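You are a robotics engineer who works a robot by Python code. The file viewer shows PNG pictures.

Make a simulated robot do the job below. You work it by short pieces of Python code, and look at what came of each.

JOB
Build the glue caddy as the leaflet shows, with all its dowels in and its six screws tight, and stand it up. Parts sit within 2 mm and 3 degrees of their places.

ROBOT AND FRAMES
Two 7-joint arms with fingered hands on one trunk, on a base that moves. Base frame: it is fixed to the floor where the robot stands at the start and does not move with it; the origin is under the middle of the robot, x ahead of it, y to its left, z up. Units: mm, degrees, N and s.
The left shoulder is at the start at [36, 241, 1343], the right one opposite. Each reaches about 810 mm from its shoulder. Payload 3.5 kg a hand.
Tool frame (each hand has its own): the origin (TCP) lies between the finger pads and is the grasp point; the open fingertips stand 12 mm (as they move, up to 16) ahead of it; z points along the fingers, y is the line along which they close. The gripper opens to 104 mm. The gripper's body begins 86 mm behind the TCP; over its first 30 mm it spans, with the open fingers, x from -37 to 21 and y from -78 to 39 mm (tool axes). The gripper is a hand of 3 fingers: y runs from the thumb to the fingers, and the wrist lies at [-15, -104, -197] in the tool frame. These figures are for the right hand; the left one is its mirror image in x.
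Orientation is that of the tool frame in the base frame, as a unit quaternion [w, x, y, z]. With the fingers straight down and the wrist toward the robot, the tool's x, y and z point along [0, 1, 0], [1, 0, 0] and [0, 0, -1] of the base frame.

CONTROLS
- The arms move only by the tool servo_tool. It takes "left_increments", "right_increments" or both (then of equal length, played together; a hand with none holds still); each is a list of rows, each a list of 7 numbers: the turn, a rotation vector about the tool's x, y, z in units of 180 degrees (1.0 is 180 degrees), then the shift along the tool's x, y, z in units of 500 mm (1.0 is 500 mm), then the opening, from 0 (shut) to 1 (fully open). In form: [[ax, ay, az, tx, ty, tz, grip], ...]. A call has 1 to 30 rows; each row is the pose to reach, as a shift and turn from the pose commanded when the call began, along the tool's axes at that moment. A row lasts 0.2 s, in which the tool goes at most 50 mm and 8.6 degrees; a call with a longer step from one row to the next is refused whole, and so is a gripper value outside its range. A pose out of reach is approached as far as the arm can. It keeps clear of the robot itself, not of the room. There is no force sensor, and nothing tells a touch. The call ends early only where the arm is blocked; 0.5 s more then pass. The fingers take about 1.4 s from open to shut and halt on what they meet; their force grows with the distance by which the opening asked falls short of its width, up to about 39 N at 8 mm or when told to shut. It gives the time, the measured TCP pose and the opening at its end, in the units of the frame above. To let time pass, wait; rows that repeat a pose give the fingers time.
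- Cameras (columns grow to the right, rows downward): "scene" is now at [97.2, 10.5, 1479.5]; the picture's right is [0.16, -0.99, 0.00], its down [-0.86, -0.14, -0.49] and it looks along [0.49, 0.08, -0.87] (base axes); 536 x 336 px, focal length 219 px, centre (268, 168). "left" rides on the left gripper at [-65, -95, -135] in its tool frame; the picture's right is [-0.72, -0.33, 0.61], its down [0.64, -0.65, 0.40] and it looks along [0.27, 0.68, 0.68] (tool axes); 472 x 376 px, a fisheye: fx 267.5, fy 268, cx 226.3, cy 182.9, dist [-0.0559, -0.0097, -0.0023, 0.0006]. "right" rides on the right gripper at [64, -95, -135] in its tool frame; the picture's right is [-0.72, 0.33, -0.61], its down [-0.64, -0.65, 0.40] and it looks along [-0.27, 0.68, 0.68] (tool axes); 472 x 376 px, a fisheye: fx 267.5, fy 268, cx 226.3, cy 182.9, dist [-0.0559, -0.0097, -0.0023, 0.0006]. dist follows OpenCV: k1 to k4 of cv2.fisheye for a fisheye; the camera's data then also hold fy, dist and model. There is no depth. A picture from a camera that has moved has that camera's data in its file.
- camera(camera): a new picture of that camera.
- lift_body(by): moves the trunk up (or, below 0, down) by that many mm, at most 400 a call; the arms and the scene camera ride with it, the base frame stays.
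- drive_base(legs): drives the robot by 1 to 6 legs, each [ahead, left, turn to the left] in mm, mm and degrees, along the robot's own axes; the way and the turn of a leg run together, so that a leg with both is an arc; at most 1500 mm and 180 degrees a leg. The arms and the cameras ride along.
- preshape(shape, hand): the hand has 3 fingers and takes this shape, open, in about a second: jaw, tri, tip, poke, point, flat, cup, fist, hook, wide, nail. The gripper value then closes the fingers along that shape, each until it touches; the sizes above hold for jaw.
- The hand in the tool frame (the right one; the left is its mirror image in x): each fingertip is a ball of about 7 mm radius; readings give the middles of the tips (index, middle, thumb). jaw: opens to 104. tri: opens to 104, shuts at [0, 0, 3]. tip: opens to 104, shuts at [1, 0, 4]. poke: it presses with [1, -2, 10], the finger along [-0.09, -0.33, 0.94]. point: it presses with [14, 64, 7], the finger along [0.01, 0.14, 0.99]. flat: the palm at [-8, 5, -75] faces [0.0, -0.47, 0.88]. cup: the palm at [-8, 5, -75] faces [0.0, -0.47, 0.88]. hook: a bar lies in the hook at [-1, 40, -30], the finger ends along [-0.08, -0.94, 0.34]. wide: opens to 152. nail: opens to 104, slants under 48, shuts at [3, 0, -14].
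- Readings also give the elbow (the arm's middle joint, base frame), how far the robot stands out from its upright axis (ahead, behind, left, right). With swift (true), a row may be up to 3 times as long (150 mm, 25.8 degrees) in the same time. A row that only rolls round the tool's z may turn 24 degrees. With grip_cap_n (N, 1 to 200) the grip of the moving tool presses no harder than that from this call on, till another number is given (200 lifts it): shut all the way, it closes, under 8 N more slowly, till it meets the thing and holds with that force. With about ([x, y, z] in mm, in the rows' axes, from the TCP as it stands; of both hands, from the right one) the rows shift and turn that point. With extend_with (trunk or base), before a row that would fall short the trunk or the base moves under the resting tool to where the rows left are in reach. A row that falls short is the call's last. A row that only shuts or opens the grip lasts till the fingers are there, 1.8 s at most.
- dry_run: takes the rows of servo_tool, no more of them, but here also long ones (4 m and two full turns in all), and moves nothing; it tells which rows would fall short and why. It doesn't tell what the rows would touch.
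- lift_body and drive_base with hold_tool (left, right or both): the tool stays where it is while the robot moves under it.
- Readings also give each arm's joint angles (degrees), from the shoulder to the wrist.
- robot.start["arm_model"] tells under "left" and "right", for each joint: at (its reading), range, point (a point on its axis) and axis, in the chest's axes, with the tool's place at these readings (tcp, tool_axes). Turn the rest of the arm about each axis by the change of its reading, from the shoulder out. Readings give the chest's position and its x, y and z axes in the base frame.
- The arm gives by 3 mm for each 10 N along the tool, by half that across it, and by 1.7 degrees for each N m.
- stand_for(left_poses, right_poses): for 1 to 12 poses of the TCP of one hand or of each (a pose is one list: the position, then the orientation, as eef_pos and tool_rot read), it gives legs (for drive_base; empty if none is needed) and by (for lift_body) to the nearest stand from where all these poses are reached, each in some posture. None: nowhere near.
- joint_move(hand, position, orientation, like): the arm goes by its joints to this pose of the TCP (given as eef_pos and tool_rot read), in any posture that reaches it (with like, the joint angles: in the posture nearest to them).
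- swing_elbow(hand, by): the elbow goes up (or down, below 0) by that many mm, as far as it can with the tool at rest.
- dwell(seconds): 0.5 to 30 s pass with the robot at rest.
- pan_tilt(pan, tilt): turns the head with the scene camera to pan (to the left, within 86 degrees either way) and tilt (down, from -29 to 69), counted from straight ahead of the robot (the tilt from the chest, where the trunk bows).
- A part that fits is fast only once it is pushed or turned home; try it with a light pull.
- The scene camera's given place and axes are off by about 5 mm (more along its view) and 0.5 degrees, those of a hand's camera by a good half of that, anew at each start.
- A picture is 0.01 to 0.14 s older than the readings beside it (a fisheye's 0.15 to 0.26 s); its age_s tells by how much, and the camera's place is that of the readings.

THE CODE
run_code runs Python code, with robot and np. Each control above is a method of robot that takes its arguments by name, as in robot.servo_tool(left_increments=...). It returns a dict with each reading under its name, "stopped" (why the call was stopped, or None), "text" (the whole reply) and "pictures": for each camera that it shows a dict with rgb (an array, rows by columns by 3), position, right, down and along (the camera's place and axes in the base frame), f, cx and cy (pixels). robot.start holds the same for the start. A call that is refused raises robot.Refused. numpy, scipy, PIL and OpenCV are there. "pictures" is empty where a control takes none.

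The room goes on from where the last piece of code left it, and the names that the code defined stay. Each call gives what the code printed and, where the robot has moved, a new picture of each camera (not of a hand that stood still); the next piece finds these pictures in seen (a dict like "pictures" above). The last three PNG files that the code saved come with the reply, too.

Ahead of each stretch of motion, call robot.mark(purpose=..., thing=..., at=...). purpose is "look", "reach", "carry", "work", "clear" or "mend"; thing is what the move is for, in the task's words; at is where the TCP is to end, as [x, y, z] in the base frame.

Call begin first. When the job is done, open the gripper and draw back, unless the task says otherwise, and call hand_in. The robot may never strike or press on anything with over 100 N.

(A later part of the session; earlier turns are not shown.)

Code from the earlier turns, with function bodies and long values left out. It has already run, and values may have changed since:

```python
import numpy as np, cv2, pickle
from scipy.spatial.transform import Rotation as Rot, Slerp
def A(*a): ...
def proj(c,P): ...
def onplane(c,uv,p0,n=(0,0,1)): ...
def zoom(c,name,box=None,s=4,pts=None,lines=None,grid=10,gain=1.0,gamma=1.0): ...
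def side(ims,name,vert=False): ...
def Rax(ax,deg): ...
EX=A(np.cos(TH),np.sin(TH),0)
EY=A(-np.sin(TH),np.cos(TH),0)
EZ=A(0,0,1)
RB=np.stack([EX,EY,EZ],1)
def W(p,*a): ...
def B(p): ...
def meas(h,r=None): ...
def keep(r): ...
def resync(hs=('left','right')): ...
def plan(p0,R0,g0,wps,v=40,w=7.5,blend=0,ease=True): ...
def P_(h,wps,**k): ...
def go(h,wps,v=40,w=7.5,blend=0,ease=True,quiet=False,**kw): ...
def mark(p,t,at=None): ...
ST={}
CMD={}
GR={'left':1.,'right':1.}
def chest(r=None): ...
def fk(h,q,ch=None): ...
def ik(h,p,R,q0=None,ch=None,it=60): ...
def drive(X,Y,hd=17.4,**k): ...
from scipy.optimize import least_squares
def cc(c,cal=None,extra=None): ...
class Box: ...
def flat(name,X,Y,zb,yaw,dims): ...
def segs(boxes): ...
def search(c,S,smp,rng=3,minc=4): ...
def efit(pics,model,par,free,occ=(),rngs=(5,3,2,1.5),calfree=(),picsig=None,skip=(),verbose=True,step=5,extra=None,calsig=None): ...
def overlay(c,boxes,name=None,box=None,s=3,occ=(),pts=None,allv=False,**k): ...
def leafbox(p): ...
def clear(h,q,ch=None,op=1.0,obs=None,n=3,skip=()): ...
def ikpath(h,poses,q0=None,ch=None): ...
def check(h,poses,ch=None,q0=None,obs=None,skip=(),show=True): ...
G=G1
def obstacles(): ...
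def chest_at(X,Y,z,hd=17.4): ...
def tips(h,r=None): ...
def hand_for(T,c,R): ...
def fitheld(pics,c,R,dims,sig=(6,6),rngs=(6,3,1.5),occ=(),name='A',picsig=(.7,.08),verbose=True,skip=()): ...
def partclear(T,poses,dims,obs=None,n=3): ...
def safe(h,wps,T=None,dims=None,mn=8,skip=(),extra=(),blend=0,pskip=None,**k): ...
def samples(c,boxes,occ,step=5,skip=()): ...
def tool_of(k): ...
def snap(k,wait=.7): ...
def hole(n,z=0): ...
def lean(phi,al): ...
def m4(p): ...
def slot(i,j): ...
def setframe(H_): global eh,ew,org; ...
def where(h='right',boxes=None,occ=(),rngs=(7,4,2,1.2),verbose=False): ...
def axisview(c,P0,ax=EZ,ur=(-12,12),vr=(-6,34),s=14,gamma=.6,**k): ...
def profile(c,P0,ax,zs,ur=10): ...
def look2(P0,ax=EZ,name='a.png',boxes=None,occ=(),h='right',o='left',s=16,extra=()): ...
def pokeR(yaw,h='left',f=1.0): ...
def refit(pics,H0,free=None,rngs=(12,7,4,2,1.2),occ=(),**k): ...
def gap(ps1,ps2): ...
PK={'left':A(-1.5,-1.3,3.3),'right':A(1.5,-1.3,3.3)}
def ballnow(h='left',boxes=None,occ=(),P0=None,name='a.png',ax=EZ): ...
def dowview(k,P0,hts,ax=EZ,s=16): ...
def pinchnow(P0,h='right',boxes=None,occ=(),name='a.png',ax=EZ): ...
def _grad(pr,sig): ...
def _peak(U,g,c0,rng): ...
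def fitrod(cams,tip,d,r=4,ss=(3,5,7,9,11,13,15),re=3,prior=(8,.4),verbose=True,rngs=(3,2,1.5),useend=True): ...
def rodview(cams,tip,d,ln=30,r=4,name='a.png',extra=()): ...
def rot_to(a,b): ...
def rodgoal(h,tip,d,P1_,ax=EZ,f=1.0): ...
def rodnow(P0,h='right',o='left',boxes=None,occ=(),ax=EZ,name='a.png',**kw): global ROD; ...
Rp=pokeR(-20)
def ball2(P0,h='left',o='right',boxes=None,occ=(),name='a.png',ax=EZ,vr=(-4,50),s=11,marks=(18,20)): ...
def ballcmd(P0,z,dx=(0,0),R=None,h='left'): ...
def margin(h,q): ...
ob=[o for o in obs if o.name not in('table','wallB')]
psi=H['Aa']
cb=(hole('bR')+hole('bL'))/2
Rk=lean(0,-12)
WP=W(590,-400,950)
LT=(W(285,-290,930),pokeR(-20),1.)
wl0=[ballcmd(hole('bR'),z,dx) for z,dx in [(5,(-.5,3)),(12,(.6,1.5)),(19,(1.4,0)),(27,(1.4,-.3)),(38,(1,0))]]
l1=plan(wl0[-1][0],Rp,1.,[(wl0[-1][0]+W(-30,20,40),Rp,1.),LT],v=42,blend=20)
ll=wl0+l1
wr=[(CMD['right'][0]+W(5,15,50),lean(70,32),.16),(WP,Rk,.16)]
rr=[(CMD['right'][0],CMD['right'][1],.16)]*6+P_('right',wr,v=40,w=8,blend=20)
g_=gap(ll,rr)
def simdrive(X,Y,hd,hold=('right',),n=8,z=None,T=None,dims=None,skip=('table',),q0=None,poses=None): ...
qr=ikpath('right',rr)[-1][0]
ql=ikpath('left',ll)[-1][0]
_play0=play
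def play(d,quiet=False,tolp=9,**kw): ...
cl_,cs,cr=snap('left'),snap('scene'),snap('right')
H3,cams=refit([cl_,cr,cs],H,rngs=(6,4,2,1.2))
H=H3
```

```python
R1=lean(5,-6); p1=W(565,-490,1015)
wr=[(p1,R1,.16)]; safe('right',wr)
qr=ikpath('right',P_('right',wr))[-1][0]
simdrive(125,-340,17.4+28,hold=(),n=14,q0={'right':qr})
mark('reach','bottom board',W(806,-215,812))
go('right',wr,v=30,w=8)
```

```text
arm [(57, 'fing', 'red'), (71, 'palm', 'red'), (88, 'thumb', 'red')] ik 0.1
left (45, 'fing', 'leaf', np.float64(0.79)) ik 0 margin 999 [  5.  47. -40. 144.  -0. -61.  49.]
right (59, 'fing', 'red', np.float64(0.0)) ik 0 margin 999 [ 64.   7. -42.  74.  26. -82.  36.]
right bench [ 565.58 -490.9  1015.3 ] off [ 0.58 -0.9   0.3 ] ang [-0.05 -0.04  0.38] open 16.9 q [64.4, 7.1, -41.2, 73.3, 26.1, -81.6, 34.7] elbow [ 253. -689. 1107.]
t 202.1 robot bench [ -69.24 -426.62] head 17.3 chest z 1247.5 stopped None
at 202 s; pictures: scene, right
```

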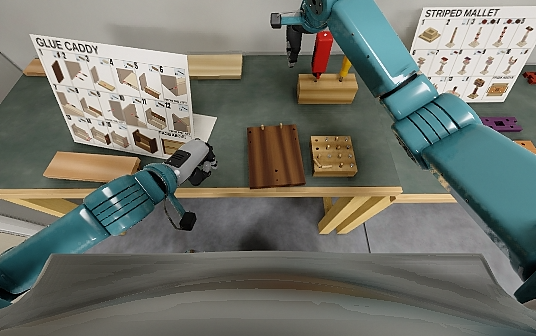

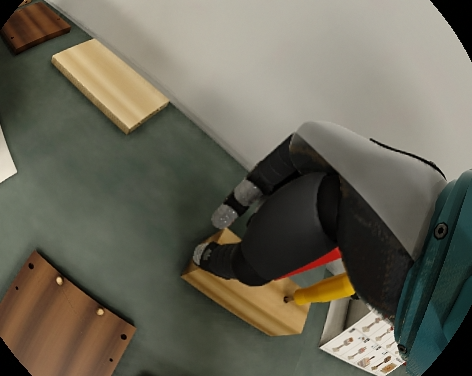

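```python
r=drive(125,-340,17.4+28)
print(r['text'].split('\n')[-3:])
keep(robot.preshape(shape='wide',hand='right')); GR['right']=1.0
print(ST['r']['right_fingertips'],ST['r']['right_opening'])
cr=snap('right'); cs=snap('scene')
def mb(p): return [flat('bottom',p['bX'],p['bY'],p['zt'],p['ba'],(p['bW'],p['L'],p['bT']))]
pp,_,cams=efit([cr],mb,H,dict(bX=8,bY=8,ba=3),rngs=(10,5,2,1.2),picsig=(.7,.1))
overlay(cams[0],mb(pp),'a.png',s=2.5,gamma=.7)
```

```text
left bench [362.37  -9.08 928.5 ] off [0. 0. 0.] ang [0. 0. 0.] open 0.2 q [5.2, 47.2, -39.8, 143.9, -0.2, -60.9, 48.7] elbow [ -41.  135. 1027.]
right bench [ 690.75  -47.01 1013.7 ] off [0. 0. 0.] ang [0. 0. 0.] open 16.9 q [64.5, 7.0, -41.3, 73.2, 26.1, -81.7, 34.6] elbow [ 511. -375. 1107.]
t 203.7 robot bench [ 101.04 -298.58] head 45.6 chest z 1248.1 stopped None
['chest position: [212.6, -225.7, 1248.1]', 'chest axes: [[0.6977, 0.7097, -0.0981], [-0.7132, 0.7009, -0.0013], [0.0678, 0.0709, 0.9952]]', 'head pan, tilt: [0.0, 61.9]']
[[6.0, 81.0, -13.1], [-12.1, 79.9, -10.6], [-2.1, -81.9, -12.3]] 148.7
bX=809.07(1.12) bY=-199.52(1.14) ba=0.03(0.32)
resid [(156, 33, 0.09)]
at 205 s; pictures: scene, right, left, a.png
```

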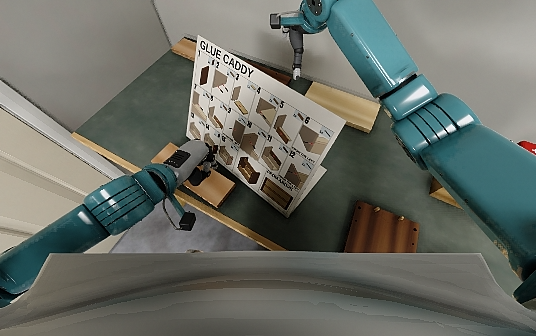

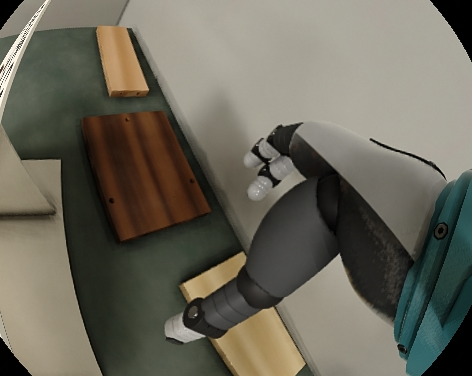

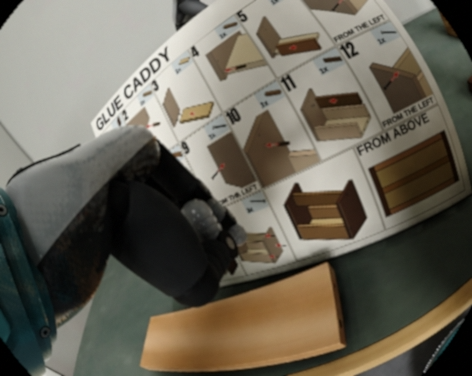

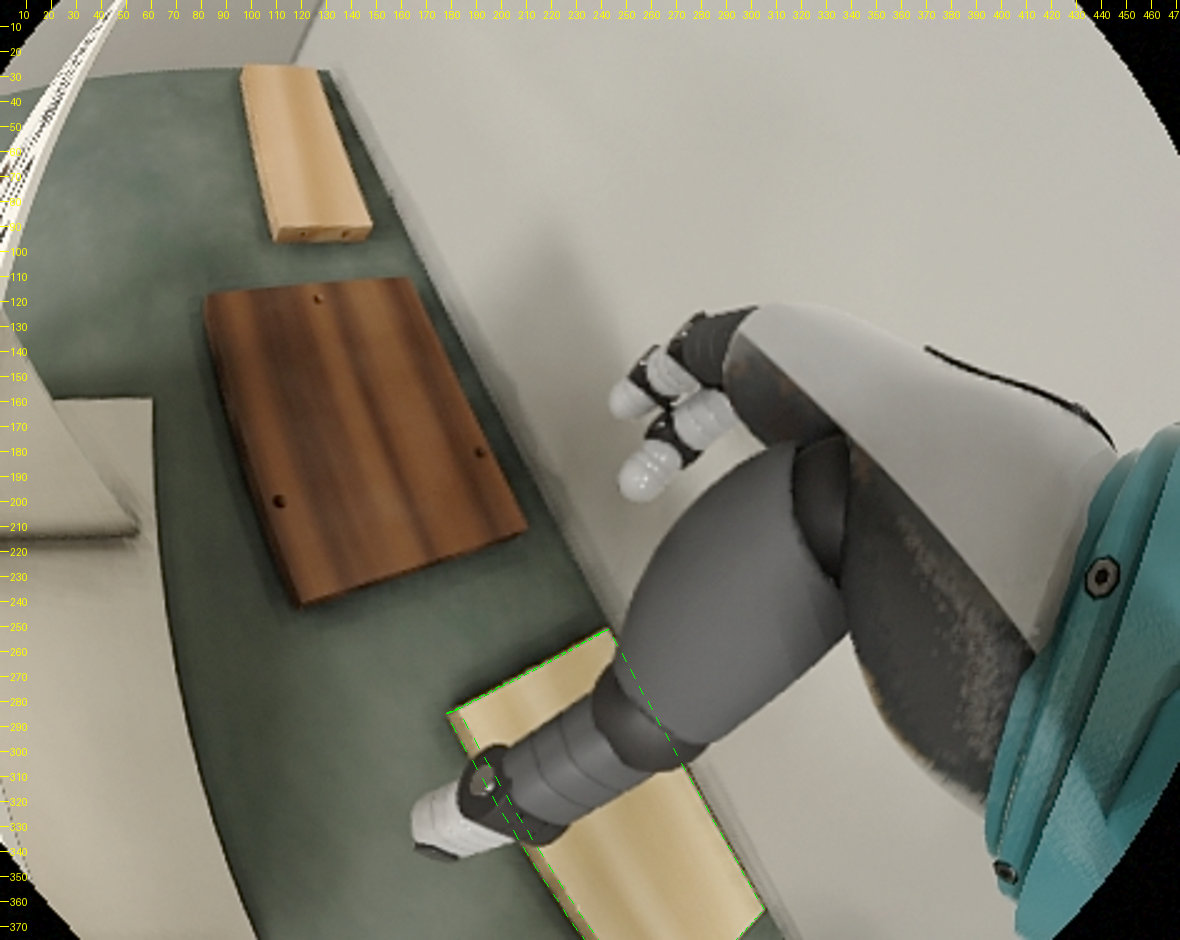

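```python
def arcleg(d,th):
    t=np.radians(th); s=np.sinc(t/2/np.pi); return Rax(EZ,-th/2)@d/s
def legs_to(X,Y,hd=17.4):
    x,y,h=ST['r']['robot x, y, heading']; d=arcleg(Rax(EZ,-h)@(W(X,Y,0)-A(x,y,0)),hd-h); return [float(d[0]),float(d[1]),float(hd-h)]
def legpath(x,y,h,leg,t):
    th=leg[2]*t; d=Rax(EZ,h+th/2)@A(leg[0],leg[1],0)*t*np.sinc(np.radians(th)/2/np.pi); return x+d[0],y+d[1],h+th
print(B(A(*legpath(*W(-69.24,-426.62,0)[:2],17.3,[194.1,86.9,28.1],1)[:2],0)))
def simdrive(X,Y,hd,hold=(),n=12,z=None,T=None,dims=None,skip=('table',),q0=None,poses=None,start=None,extra=()):
    x,y,h0=start or ST['r']['robot x, y, heading']; z=z or ST['r']['chest position'][2]; ob=[o for o in obstacles() if o.name not in skip]+list(extra)
    d=arcleg(Rax(EZ,-h0)@(W(X,Y,0)-A(x,y,0)),hd-h0); leg=[d[0],d[1],hd-h0]; out=999
    for h in ('left','right'):
        q=A((q0 or {}).get(h,ST['r'][h+'_joint angles'])); w=(999,); em=0; mg=999; pc=(999,)
        for t in np.linspace(0,1,n+1):
            xx,yy,hh=legpath(x,y,h0,leg,t); b=B([xx,yy,0]); ch=chest_at(b[0],b[1],z,hh); 
            if t==0: ch0=ch; chm=chest() if start is None else ch
            Q=ch[1]@ch0[1].T; ch=(ch[0]+Q@(chm[0]-ch0[0]),Q@chm[1])
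            if h in hold:
                ps=(poses or {}).get(h,CMD[h]); q,ep,ea=ik(h,ps[0],ps[1],q,ch); em=max(em,ep); mg=min(mg,margin(h,q))
            w=min(w,clear(h,q,ch,1,ob,n=1)[0]+(round(float(t),2),))
            if T and h in T: pc=min(pc,partclear(T[h],[fk(h,q,ch)[:2]],dims,ob)[0]+(round(float(t),2),))
        print(h,w,'part',pc,'ik',round(em,1),'margin',round(mg),'end',B(fk(h,q,ch)[0]).round()); out=min(out,w[0],pc[0])
    return out
def ml(p): return [leafbox(p)]
pp_,_,cm=efit([cs],ml,G,dict(lX=8,lY=8,lyaw=3),rngs=(5,3,1.5),picsig=(.7,.1)); print(G['lX'],G['lY'],G['lyaw'])
overlay(cm[0],ml(G),'a.png',box=(150,0,420,250),s=4)
zoom(cr,'b.png',(95,75,165,110),16,gamma=.8); zoom(snap('left'),'c.png',(130,0,472,300),4)
```

```text
[  96.51 -296.8     0.  ]
lX=409.97(1.22) lY=-6.68(1.03) lyaw=-12.20(0.15)
resid [(157, 155, 0.1)]
409.5 -8.5 -12.2
at 205 s; pictures: a.png, b.png, c.png
```

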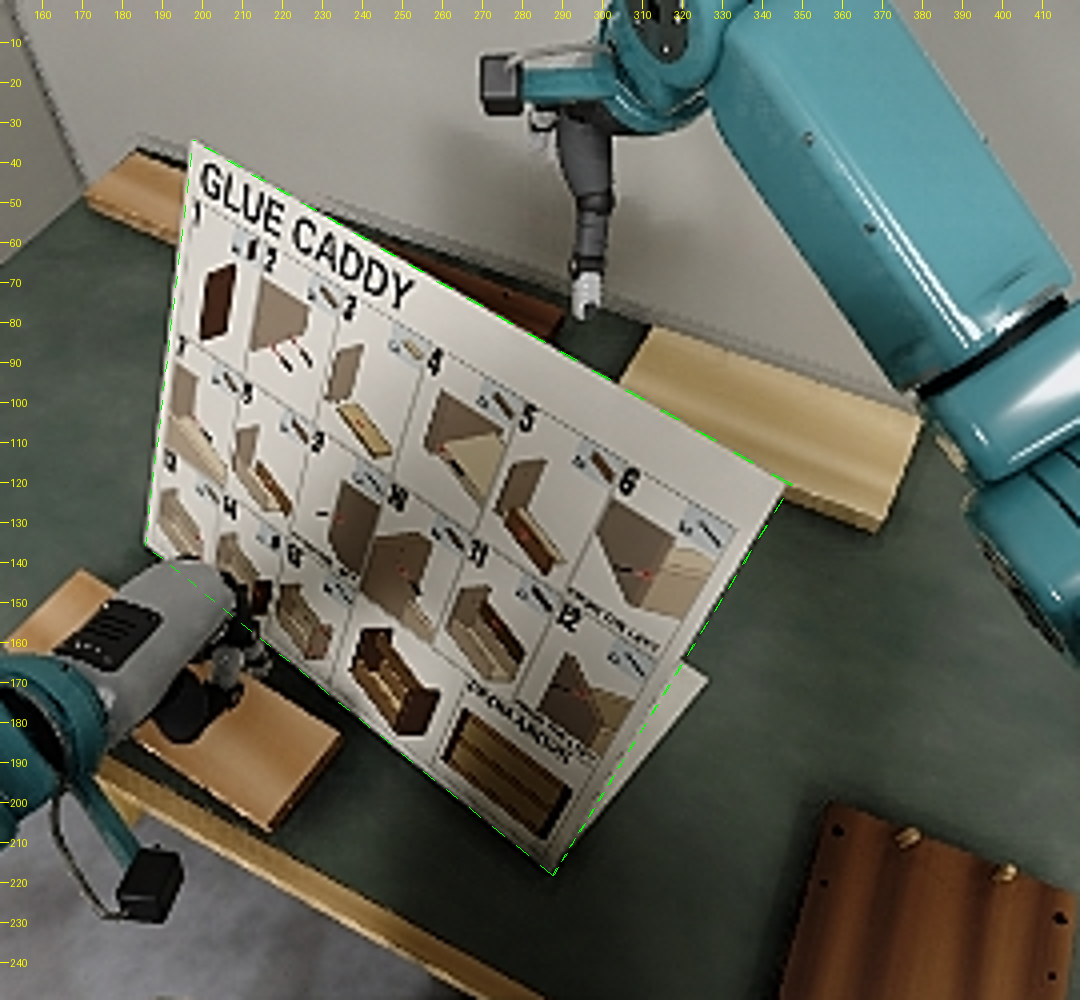

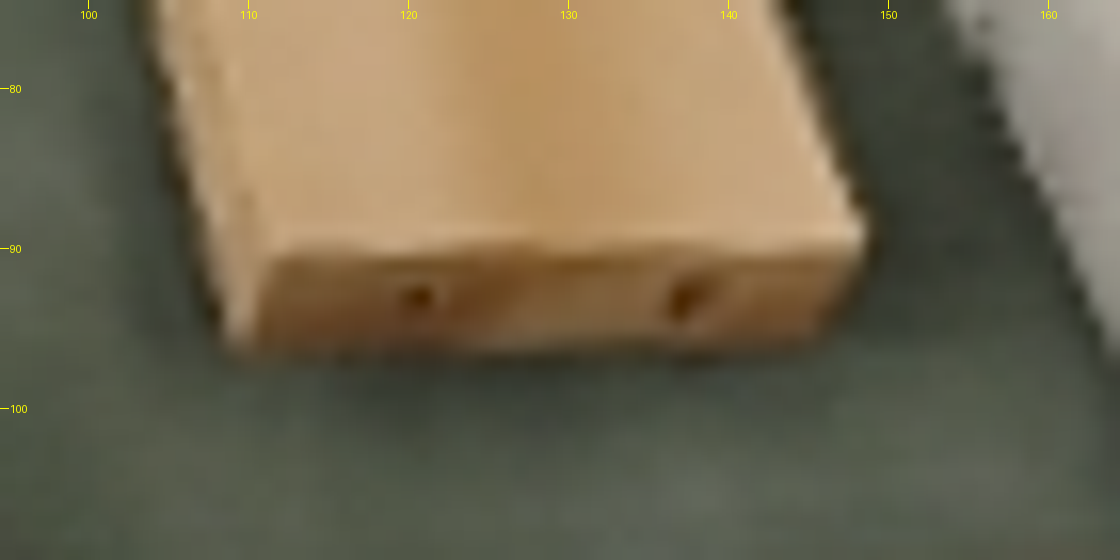

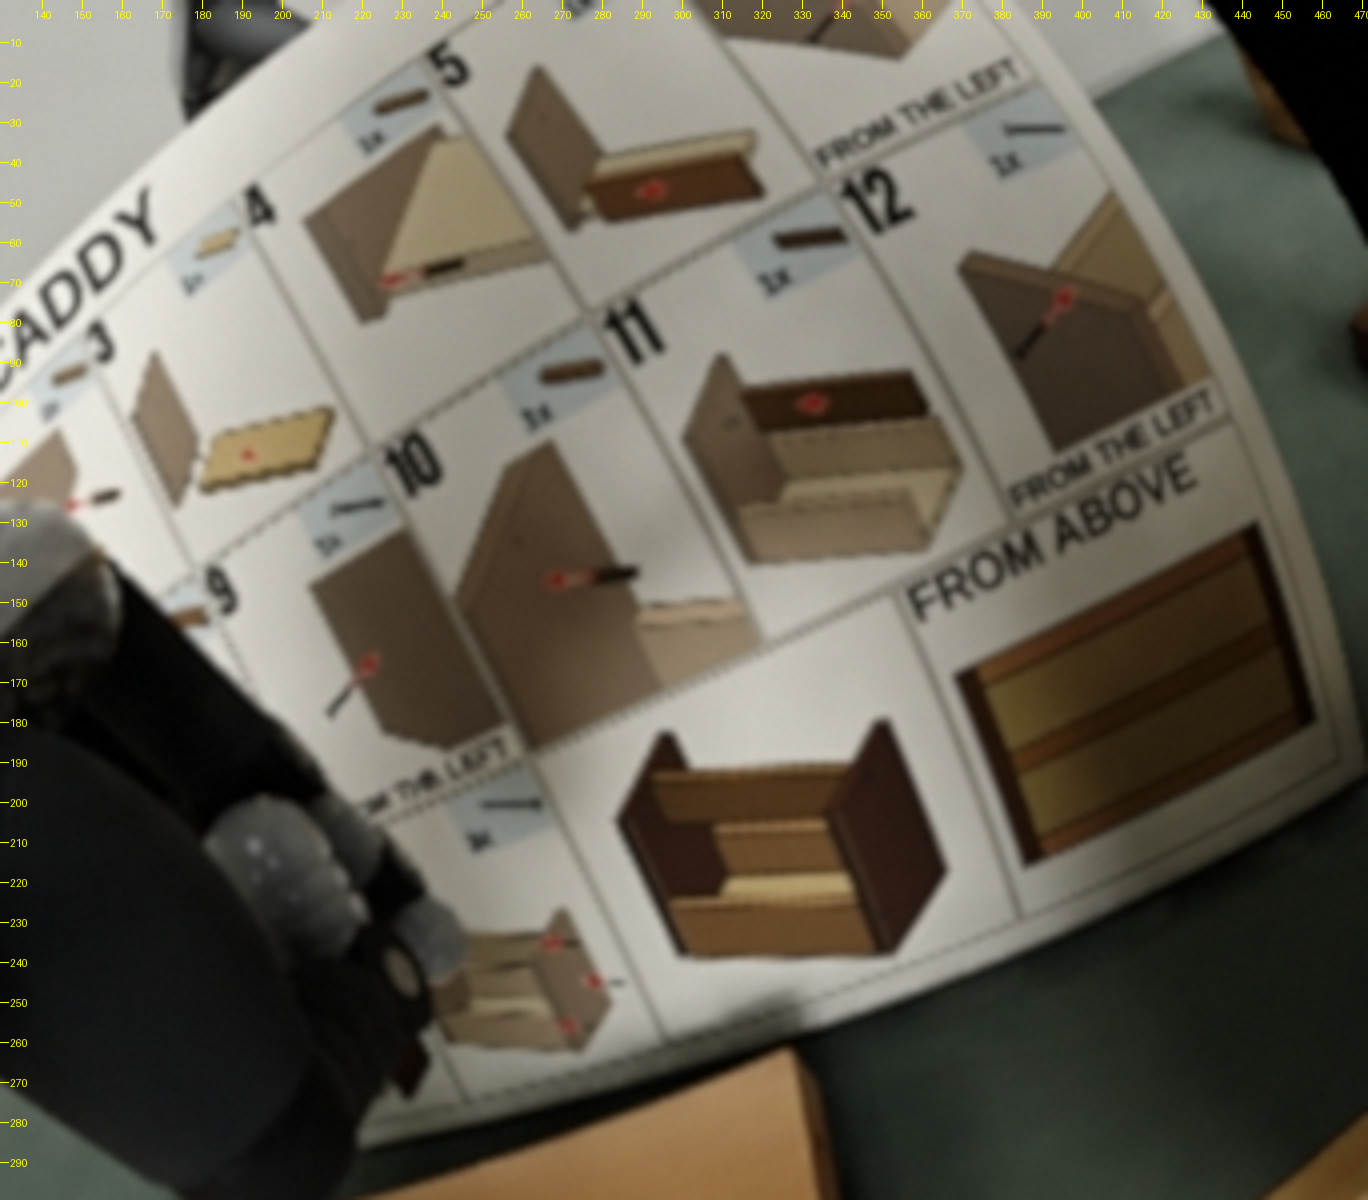

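```python
H.update(bX=809.0,bY=-200.3,ba=.1)
ph=W(807,-212,850)
wr=[(W(770,-170,950),lean(8,-12),1.),(ph+EZ*30,Rk,.95),(ph,Rk,.92)]
safe('right',wr,blend=25,skip=('table',))
go('right',wr,v=36,blend=25)
print(ST['r']['right_fingertips'],B(tips('right')))
cr=snap('right')
def mb2(p): return mb(p)+[Box('B',W(p['BX'],p['BY'],p['zt']+9),Rax(EZ,p['Ba'])@RB,(160,210,17.7))]
pp,_,cams=efit([cr],mb,H,dict(bX=3,bY=3,ba=1),rngs=(6,3,2,1.2),picsig=(.7,.1))
overlay(cams[0],mb(pp),'a.png',s=2.5,gamma=.7); p,R=tool_of(cams[0]); print(B(p))
```

```text
arm [(23, 'fing', 'wallB'), (56, 'fore', 'leaf'), (69, 'cam', 'leaf')] ik 0.2
right bench [ 806.69 -214.44  850.6 ] off [-0.31 -2.44  0.6 ] ang [0.08 0.03 0.11] open 144.7 q [47.9, 18.9, -32.2, 61.3, 13.6, -59.9, 53.8] elbow [ 493. -456. 1048.]
t 207.1 robot bench [ 101.51 -298.73] head 45.6 chest z 1248.7 stopped None
[[6.1, 74.2, -8.7], [-11.0, 78.3, -10.5], [0.0, -76.6, -9.5]] [[ 880.88 -210.16  860.35]
 [ 885.01 -227.25  858.53]
 [ 730.09 -216.58  859.93]]
bX=807.62(0.73) bY=-202.35(0.81) ba=0.16(0.12)
resid [(159, 140, 0.1)]
[ 806.76 -214.97  850.08]
at 207 s; pictures: scene, right, a.png
```

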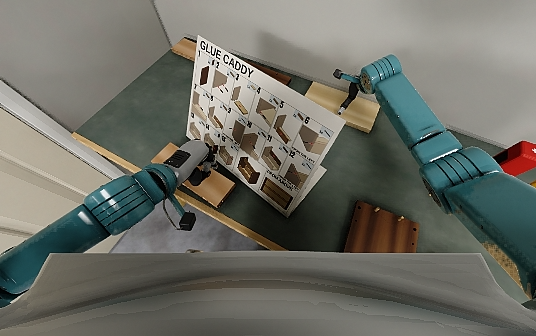

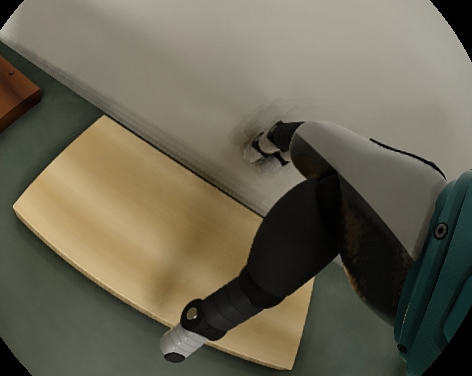

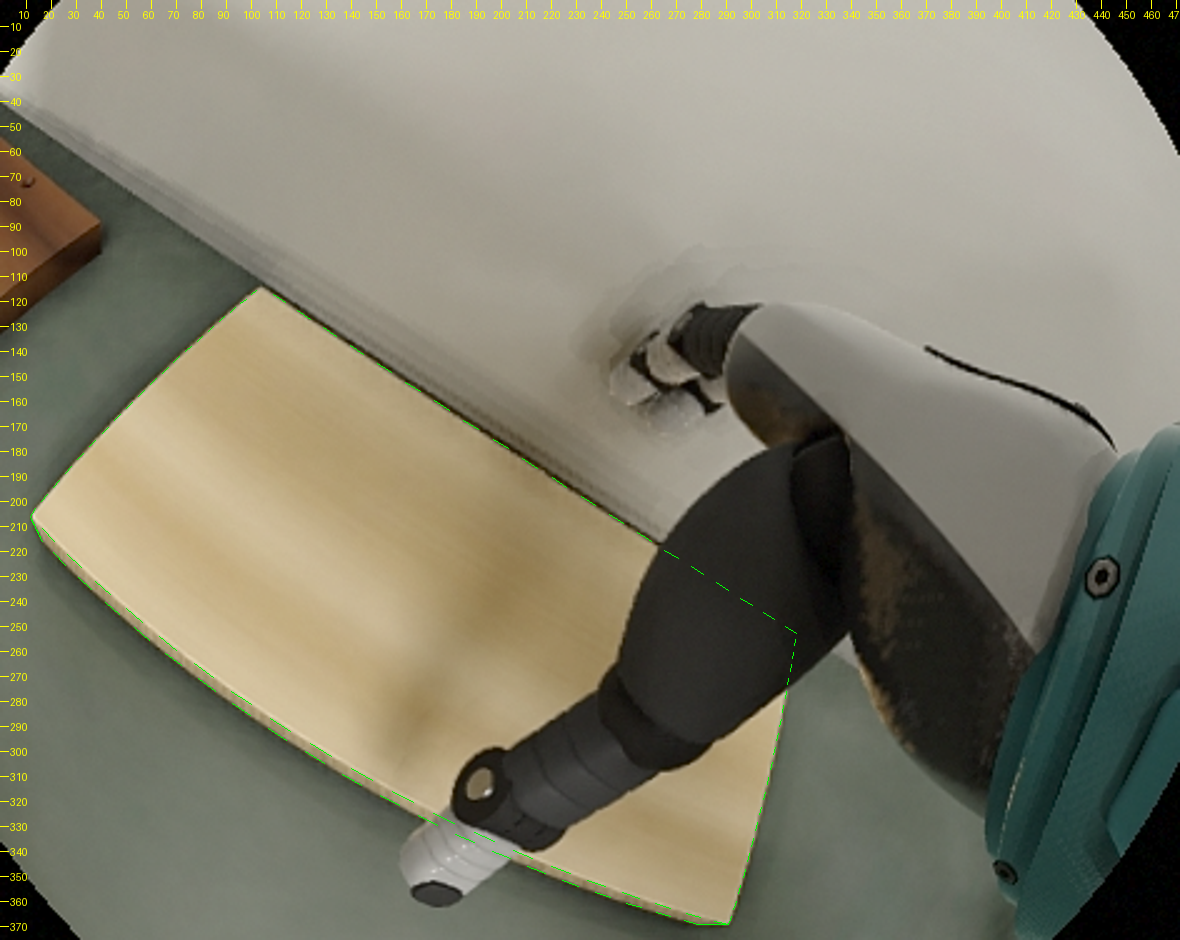

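```python
H.update(bX=pp['bX'],bY=pp['bY'],ba=pp['ba'])
zoom(cr,'c.png',(225,100,325,200),8,gamma=.8)
pg=W(806,-208,805.5)
mark('reach','bottom board',pg)
go('right',[(pg+EZ*15,Rk,.89),(pg,Rk,.89)],v=12)
print(ST['r']['right_fingertips'],B(tips('right')))
k,p,R=where('right',mb(H)); print(B(p))
overlay(k,mb(H),'a.png',s=2.5,gamma=.7)
```

```text
right bench [ 806.9  -210.74  806.2 ] off [ 0.9  -2.74  0.7 ] ang [0.08 0.03 0.11] open 135.3 q [48.0, 15.4, -32.8, 50.8, 11.4, -51.0, 54.2] elbow [ 487. -439. 1044.]
t 208.8 robot bench [ 101.42 -298.7 ] head 45.6 chest z 1248.7 stopped None
[[6.1, 74.9, -7.2], [-10.4, 75.9, -5.6], [0.0, -76.1, -8.6]] [[ 881.8  -206.14  814.48]
 [ 882.83 -221.94  809.46]
 [ 730.81 -212.68  814.65]]
[ 806.73 -211.19  804.71]
at 209 s; pictures: scene, right, c.png, a.png
```

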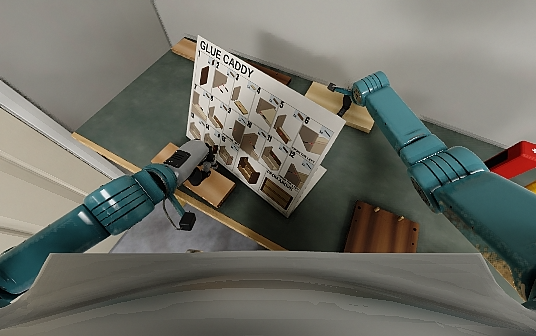

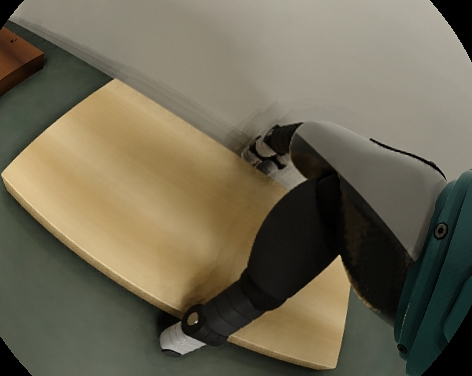

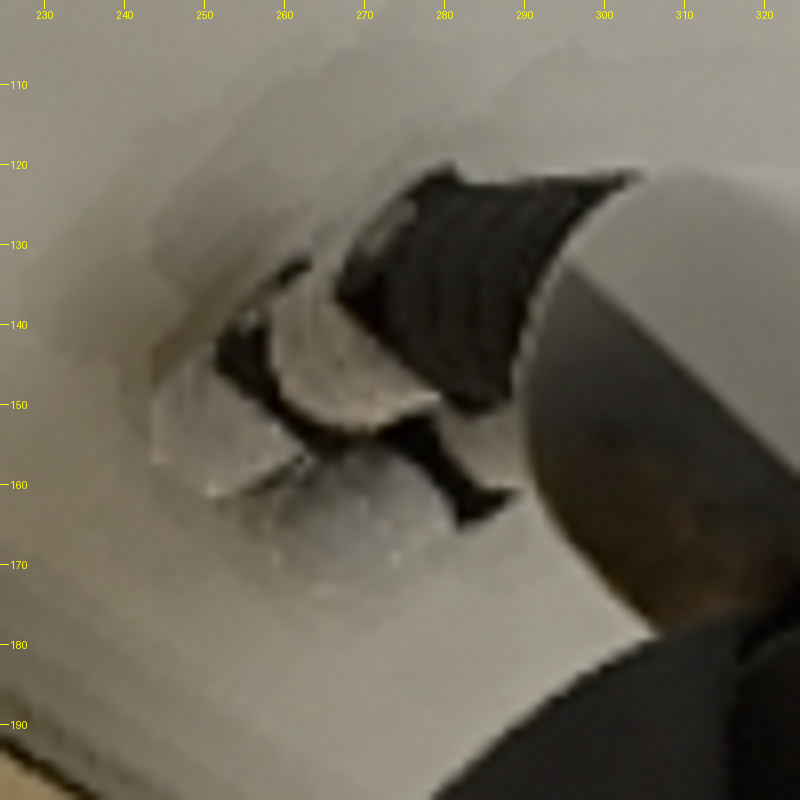

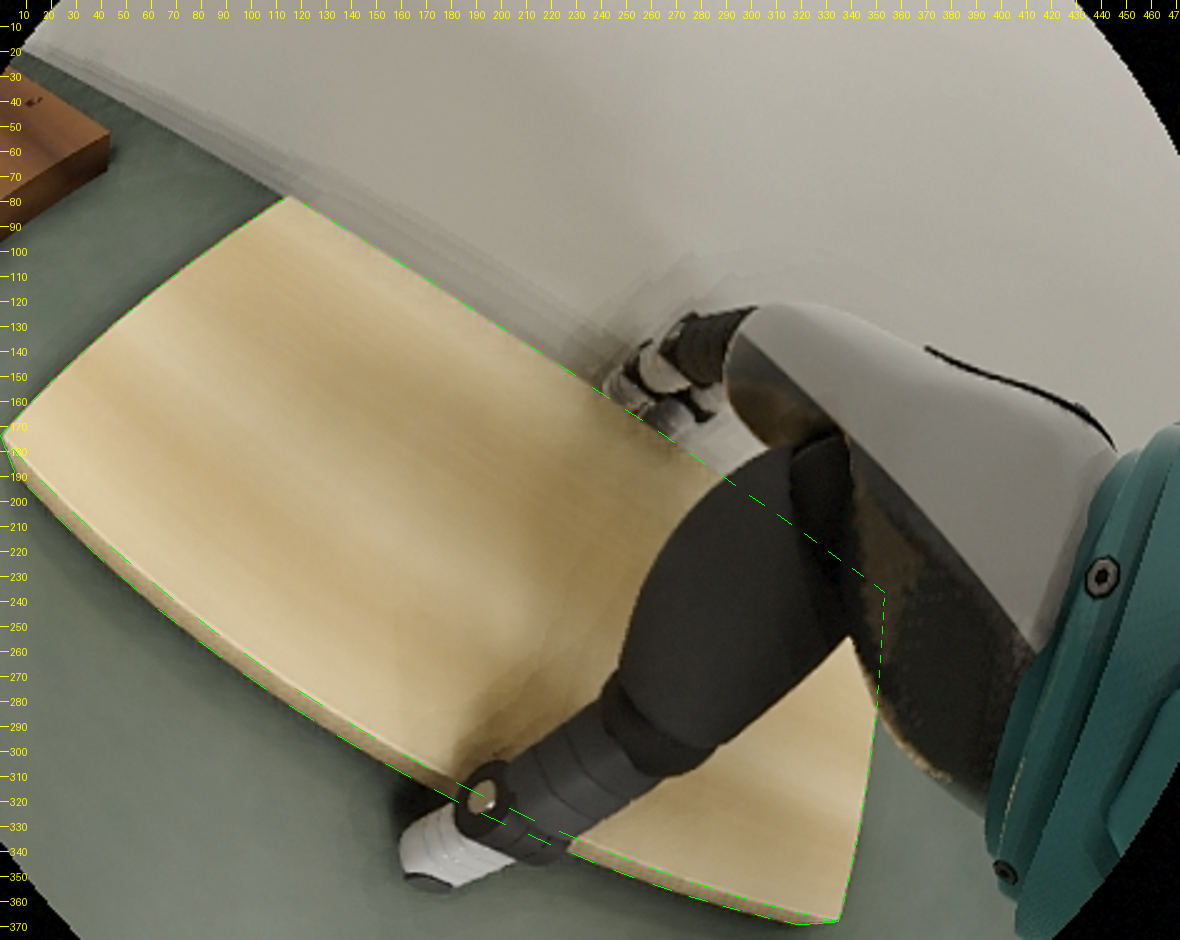

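```python
p0=CMD['right'][0]+W(.5,0,3)
play({'right':[(p0,Rk,.86),(p0,Rk,.80),(p0,Rk,.74),(p0,Rk,.70),(p0,Rk,.70)]},grip_cap_n=32,quiet=True)
print(ST['r']['right_opening'],ST['r']['right_fingertips'],B(tips('right')))
mark('carry','bottom board',cb+EZ*150)
go('right',[(p0+W(-3,0,8),Rk,.7),(p0+W(-12,0,35),Rk,.7)],v=10)
print(ST['r']['right_opening'],ST['r']['right_fingertips'])
cr=snap('right'); p,R=tool_of(cc(cr))
BD=(123.7,249.5,17.6)
b0=mb(H)[0]; bx,cams=fitheld([cr],b0.c+W(-12,0,34),b0.R,BD,sig=(6,4),rngs=(8,4,2,1.2),picsig=(.3,.05))
p,R=tool_of(cams[0]); print('board in tool',R.T@(bx.c-p),B(bx.R.T))
overlay(cams[0],[bx],'a.png',s=2.5,gamma=.7)
```

```text
124.0 [[6.1, 66.7, -1.6], [-10.4, 67.5, -2.0], [0.1, -66.3, -3.1]] [[ 873.67 -204.07  812.31]
 [ 874.5  -220.28  809.24]
 [ 740.68 -210.5   812.59]]
right bench [ 794.28 -210.24  841.9 ] off [-0.22 -2.24 -1.6 ] ang [0.08 0.03 0.11] open 120.4 q [45.6, 18.3, -31.7, 64.0, 11.6, -60.7, 55.3] elbow [ 487. -457. 1040.]
t 211.9 robot bench [ 101.42 -298.7 ] head 45.6 chest z 1248.7 stopped None
120.4 [[6.1, 66.7, -1.6], [-10.4, 67.5, -2.0], [0.0, -66.5, -1.8]]
x=-3.51(0.41) y=-6.93(3.71) z=-1.62(1.45) a=-4.68(2.35) b=-0.40(0.88) c=0.85(0.48)
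resid [(161, 60, 0.09)]
board in tool [ 0.43 -2.52  1.22] [[ 1.    0.02  0.01]
 [-0.02  1.   -0.08]
 [-0.01  0.08  1.  ]]
at 212 s; pictures: scene, right, a.png
```

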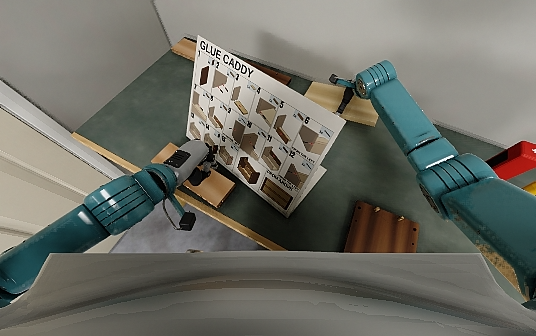

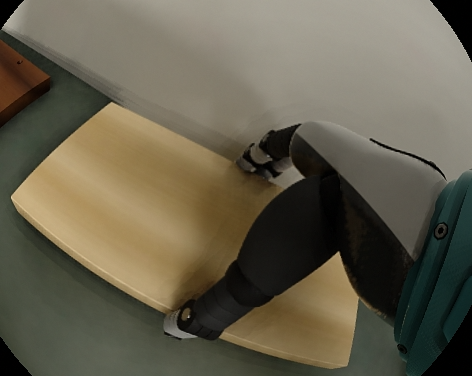

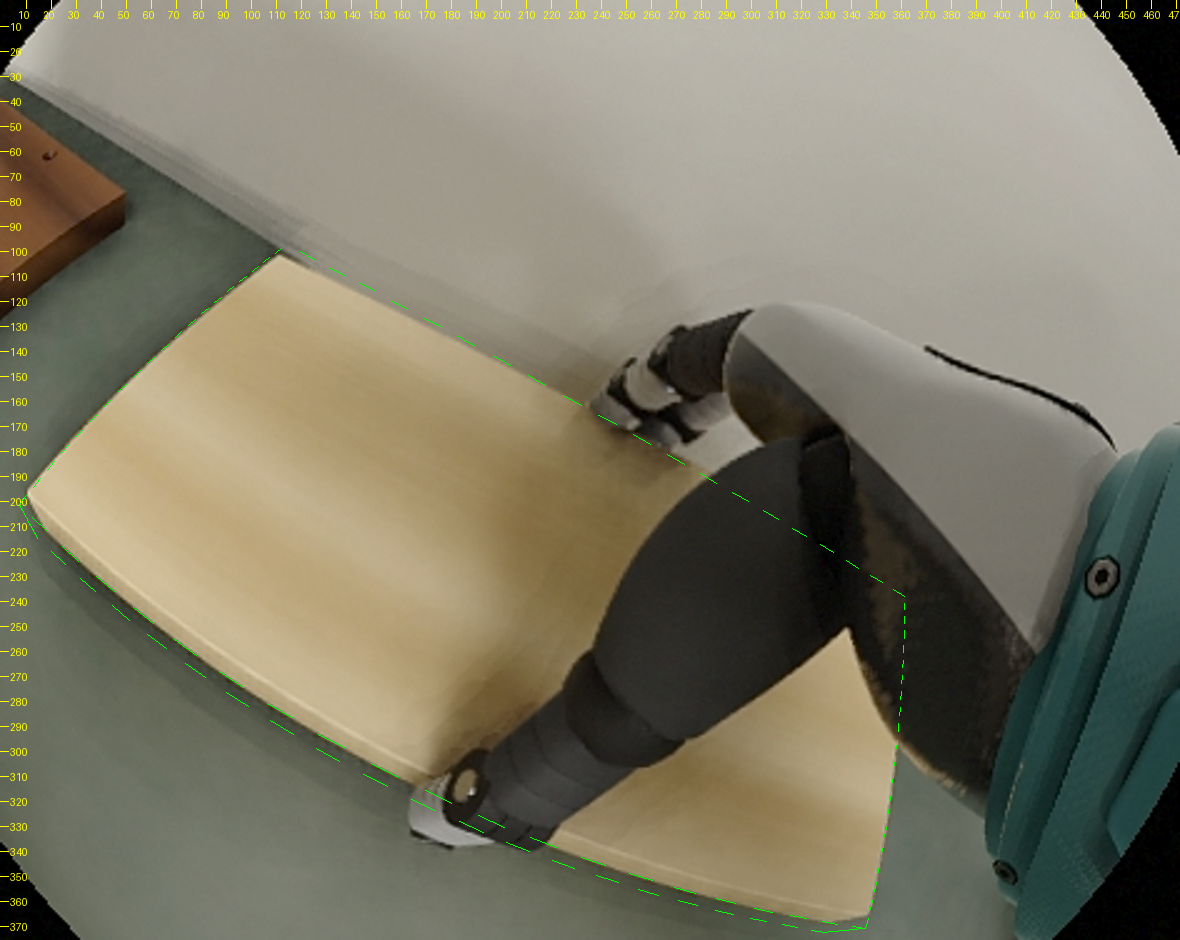

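```python
def score(cams,boxes,occ=(),step=4):
    tot=0;n=0
    for c in cams:
        sm=samples(c,boxes,occ,step); S=segs(boxes); o=search(c,S,sm,1.5); n+=len(sm)
        if o is None or not len(o['t']): continue
        p=S[o['bi'],o['ei'],0]; q=S[o['bi'],o['ei'],1]; e=((proj(c,p+o['t'][:,None]*(q-p))-o['uv'])*o['nr']).sum(1)
        tot+=(o['w']*np.exp(-(e/.6)**2)).sum()
    return tot/max(n,1),n
def pnp(obs,c,R,sig=(20,15)):
    """obs: (cam, local point, uv)"""
    def f(x):
        Rr=R@Rot.from_rotvec(x[3:]).as_matrix(); return np.r_[np.concatenate([proj(k,c+x[:3]+Rr@A(P_l))-A(uv) for k,P_l,uv in obs]),x[:3]/sig[0],np.degrees(x[3:])/sig[1]]
    s=least_squares(f,np.zeros(6)); print('pnp',np.abs(s.fun[:-6]).max().round(2)); return c+s.x[:3],R@Rot.from_rotvec(s.x[3:]).as_matrix()
def multifit(pics,c,R,dims,n=6,pert=(2.5,1.5),occ=(),seed=0,**kw):
    rs=np.random.RandomState(seed); best=None
    for i in range(n):
        c1=c+(rs.randn(3)*pert[0] if i else 0); R1=R@Rot.from_rotvec(np.radians(rs.randn(3)*pert[1]*(i>0))).as_matrix()
        bx,cams=fitheld(pics,c1,R1,dims,occ=occ,verbose=False,**kw); s=score(cams,[bx],occ)
        if best is None or s[0]>best[0][0]: best=(s,bx,cams)
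    print('score',np.round(best[0],2)); return best[1],best[2]
k=cc(cr); hx,hy,hz=A(BD)/2
c1,R1=pnp([(k,(hx,hy,hz),(112,101)),(k,(-hx,hy,hz),(11,196.5)),(k,(-hx,-hy,hz),(346,365.5)),(k,(-hx,-hy,-hz),(333,368))],b0.c+W(-12,0,34),b0.R)
bx,cams=multifit([cr],c1,R1,BD,n=4,pert=(1,.7),sig=(6,4),rngs=(3,2,1.2),picsig=(.1,.02))
p,R=tool_of(cams[0]); print('board in tool',R.T@(bx.c-p),B(bx.R.T))
overlay(cams[0],[bx],'a.png',s=2.5,gamma=.7)
```

```text
pnp 1.38
score [  0.87 143.  ]
board in tool [7.35 1.1  4.82] [[ 1.    0.    0.  ]
 [-0.    0.99 -0.16]
 [-0.    0.16  0.99]]
at 212 s; pictures: a.png
```

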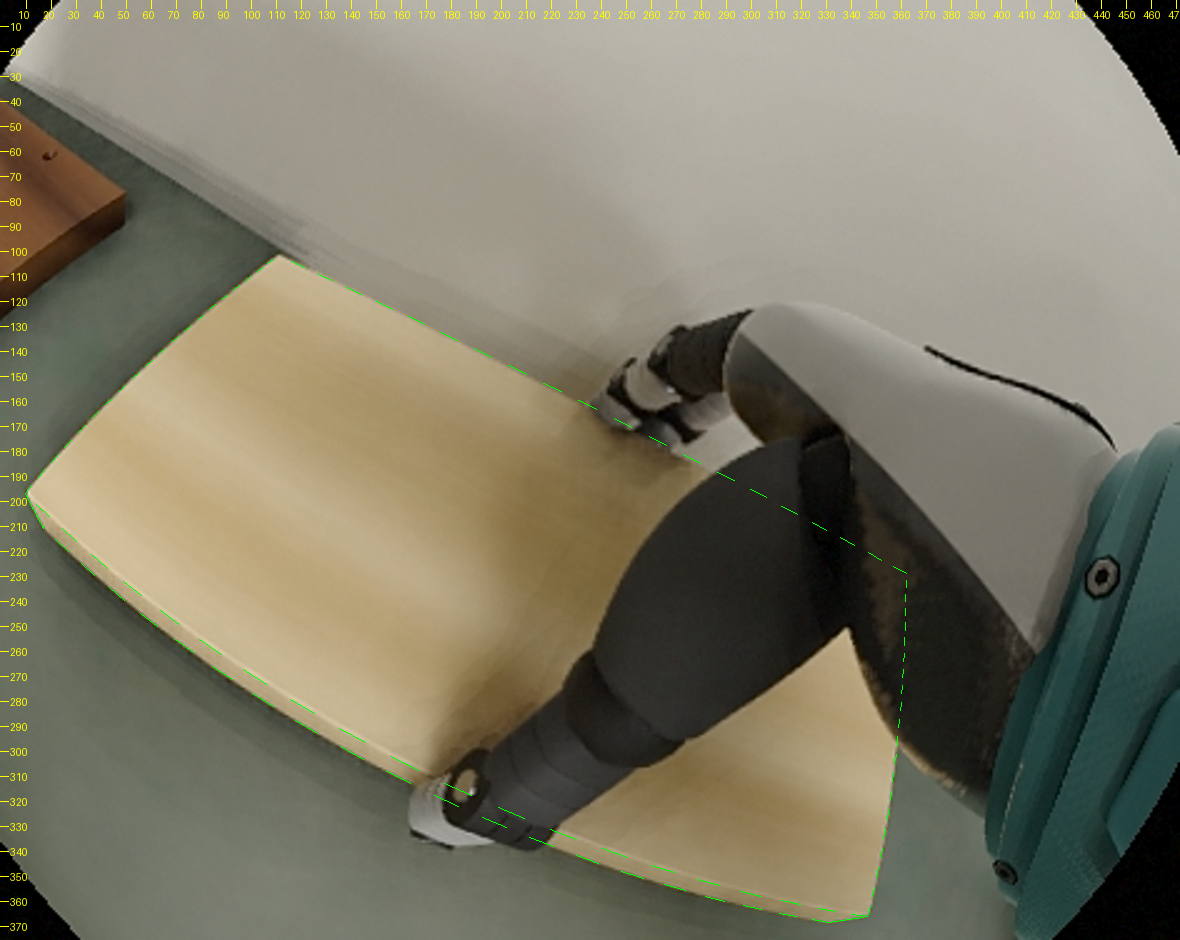

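```python
cr2=snap('right'); print(ST['r']['t'],np.abs(cr2['rgb'].astype(int)-cr['rgb']).mean())
bx2,cams=multifit([cr2],bx.c,bx.R,BD,n=1,sig=(6,4),rngs=(3,2,1.2),picsig=(.1,.02)); print(B(bx2.R.T)[1])
p,R=tool_of(cams[0]); Tb=(bx2.R.T@(p-bx2.c),bx2.R.T@R)
# board axes: x width, y length, z thickness; upright: y down, x to the left
def Rup(psi): return Rax(EZ,psi)@np.stack([EY,-EZ,-EX],1)
print(np.linalg.det(Rup(0)))
ph_,Rh_=hand_for(Tb,cb+EZ*145,Rup(psi)); print(B(ph_),B(Rh_.T))
for pos,yw in [((690,-290,985),28),((700,-330,985),20),((660,-300,985),10),((640,-330,985),0),((720,-260,985),28)]:
    pq,Rq=hand_for(Tb,W(*pos),Rup(psi+yw)); ps=P_('right',[(W(770,-240,930),lean(20,10),.7),(pq,Rq,.7)],blend=20)
    print(pos,yw); q=check('right',ps,skip=('table',)); print(partclear(Tb,ps[2:],BD),'margin',margin('right',q))
    simdrive(-69,-427,17.4,q0={'right':q},T={'right':Tb},dims=BD)
```

```text
211.9 2.201875976679889
score [  0.87 143.  ]
[-0.    0.99 -0.16]
1.0000000000000002
[ 492.62 -444.36  971.88] [[-0.36 -0.03 -0.93]
 [-0.07  1.   -0.  ]
 [ 0.93  0.07 -0.36]]
(690, -290, 985) 28
right ik err 0.1 0.0 q end [ 46.  76. -67. 113.   2.   5. -11.] elbow [ 464. -702. 1180.] [(43, 'fore', 'red'), (45, 'fing', 'wallB'), (51, 'wrist', 'leaf'), (51, 'wrist', 'red')]
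[(29, 'table'), (45, 'wallB'), (107, 'leafback')] margin 31.003178125429542
left (55, 'fing', 'leaf', 0.42) part (999,) ik 0 margin 999 end [ 297. -296.  930.]
right (20, 'thumb', 'red', 0.42) part (-9, 'rack', 0.5) ik 0 margin 999 end [ 452. -699.  994.]
(700, -330, 985) 20
right ik err 0.1 0.0 q end [ 16.  78. -37. 116. -14.   0.   4.] elbow [ 436. -722. 1172.] [(36, 'wrist', 'red'), (40, 'fore', 'red'), (43, 'palm', 'red'), (45, 'fing', 'wallB')]
[(29, 'table'), (45, 'wallB'), (111, 'leafback')] margin 27.78004481363368
left (55, 'fing', 'leaf', 0.42) part (999,) ik 0 margin 999 end [ 297. -296.  930.]
right (6, 'thumb', 'red', 0.42) part (-9, 'rack', 0.42) ik 0 margin 999 end [ 442. -738.  994.]
(660, -300, 985) 10
right ik err 0.1 0.0 q end [ 28.  74. -54. 130. -20. -28.   9.] elbow [ 448. -708. 1157.] [(32, 'wrist', 'leaf'), (42, 'cam', 'leafback'), (45, 'cam', 'leaf'), (45, 'fing', 'wallB')]
[(30, 'table'), (45, 'wallB'), (100, 'leafback')] margin 14.36556990665116
left (55, 'fing', 'leaf', 0.42) part (999,) ik 0 margin 999 end [ 297. -296.  930.]
right (57, 'thumb', 'red', 0.42) part (8, 'block', 0.92) ik 0 margin 999 end [ 421. -693.  993.]
(640, -330, 985) 0
right ik err 0.0 0.0 q end [ 25.  76. -57. 137. -27. -44.  16.] elbow [ 442. -714. 1162.] [(29, 'wrist', 'leaf'), (38, 'cam', 'leaf'), (41, 'cam', 'leafback'), (45, 'fing', 'wallB')]
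[(31, 'table'), (45, 'wallB'), (96, 'leafback')] margin 6.601470481152688
left (55, 'fing', 'leaf', 0.42) part (999,) ik 0 margin 999 end [ 297. -296.  930.]
right (72, 'fing', 'leafback', 0.0) part (8, 'block', 0.75) ik 0 margin 999 end [ 389. -709.  994.]
(720, -260, 985) 28
right ik err 0.1 0.0 q end [ 65.  70. -85. 106.  14.   6. -20.] elbow [ 494. -671. 1182.] [(44, 'fore', 'red'), (45, 'fing', 'wallB'), (52, 'wrist', 'leaf'), (54, 'cam', 'leafback')]
[(29, 'table'), (44, 'wallB'), (111, 'leafback')] margin 38.49855985915738
left (55, 'fing', 'leaf', 0.42) part (999,) ik 0 margin 999 end [ 297. -296.  930.]
right (3, 'thumb', 'red', 0.5) part (-10, 'red', 0.58) ik 0 margin 999 end [ 493. -686.  994.]
at 212 s; pictures: none, as the robot has not moved
```

```python
Rw_=lean(8,-3); WP=W(605,-385,965)
wr=[(W(770,-230,915),lean(0,-6),.7),(WP,Rw_,.7)]
safe('right',wr,T=Tb,dims=BD,blend=25,skip=('table',))
ps=P_('right',wr,blend=25); q=check('right',ps,skip=('table',)); print(margin('right',q))
assert simdrive(-69,-427,17.4,hold=('right',),q0={'right':q},poses={'right':(WP,Rw_)},T={'right':Tb},dims=BD)>20
go('right',wr,v=34,blend=25)
print(ST['r']['right_opening'],ST['r']['right_fingertips'])
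```

```text
arm [(43, 'cam', 'leaf'), (48, 'fing', 'wallB'), (68, 'wrist', 'leaf')] ik 0.0
part [(40, 'leafback'), (58, 'wallB'), (68, 'red')]
right ik err 0.0 0.0 q end [ 10.  53. -12. 138.  27. -94.  60.] elbow [ 416. -671. 1063.] [(43, 'cam', 'leaf'), (48, 'fing', 'wallB'), (68, 'wrist', 'leaf'), (88, 'cam', 'leafback')]
5.726565135404286
left (55, 'fing', 'leaf', 0.42) part (999,) ik 0 margin 999 end [ 297. -296.  930.]
right (80, 'cam', 'leaf', 0.0) part (59, 'leafback', 0.0) ik 0.2 margin 6 end [ 605. -385.  965.]
right bench [ 605.79 -388.01  964.7 ] off [ 0.79 -3.01 -0.3 ] ang [ 0.38 -0.12 -0.08] open 101.4 q [9.7, 54.6, -11.5, 138.4, 28.0, -92.5, 61.7] elbow [ 418. -681. 1067.]
t 214.9 robot bench [ 101.51 -298.73] head 45.6 chest z 1248.6 stopped None
101.4 [[6.0, 57.3, 3.4], [-10.9, 60.0, 3.1], [-0.7, -61.2, 1.5]]
at 215 s; pictures: scene, right
```

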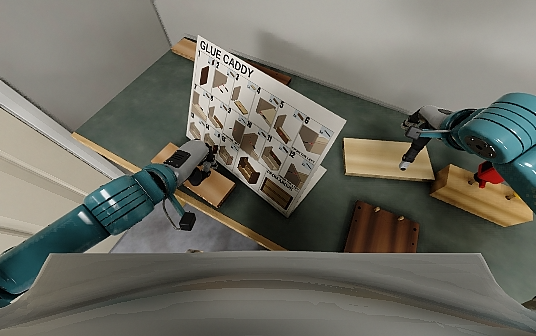

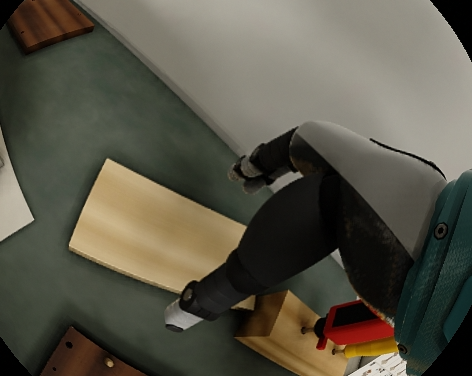

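```python
cr=snap('right'); cs=snap('scene')
k=cc(cs); pts=[onplane(k,u,818) for u in [(343.5,138),(345.5,173),(434,180)]]; print(B(A(pts)))
c0=B((pts[0]+pts[2])/2); d=B(pts[2]-pts[1]); a0=np.degrees(np.arctan2(d[0],-d[1])); print(c0,a0)
def m5(p): return m4(p)+mb(p)
H4,_,cams=efit([cr,cs],m5,dict(H,bX=c0[0],bY=c0[1],ba=a0),dict(bX=8,bY=8,ba=4,AX=5,AY=5,Aa=3,cX=5,cY=5,ca=3),rngs=(7,4,2,1.2),picsig=(1,.15))
print({k_:round(H[k_],1) for k_ in ('AX','AY','Aa','cX','cY','ca')})
side([overlay(cams[0],m5(H4),None,s=2,gamma=.7),overlay(cams[1],m5(H4),None,box=(300,80,536,270),s=4)],'a.png')
```

```text
[[ 674.05 -259.28  818.  ]
 [ 559.15 -305.06  818.  ]
 [ 654.6  -532.93  818.  ]]
[ 664.32 -396.1   818.  ] 22.72762845976322
bX=667.96(0.83) bY=-396.37(0.98) ba=22.36(0.16) AX=398.07(0.80) AY=-447.58(0.94) Aa=4.03(0.31) cX=648.80(0.91) cY=-630.86(1.09) ca=-0.27(0.24)
resid [(163, 178, 0.08), (164, 183, 0.11)]
{'AX': np.float64(399.6), 'AY': np.float64(-448.8), 'Aa': np.float64(4.0), 'cX': np.float64(649.7), 'cY': np.float64(-631.5), 'ca': np.float64(-0.3)}
at 215 s; pictures: a.png
```

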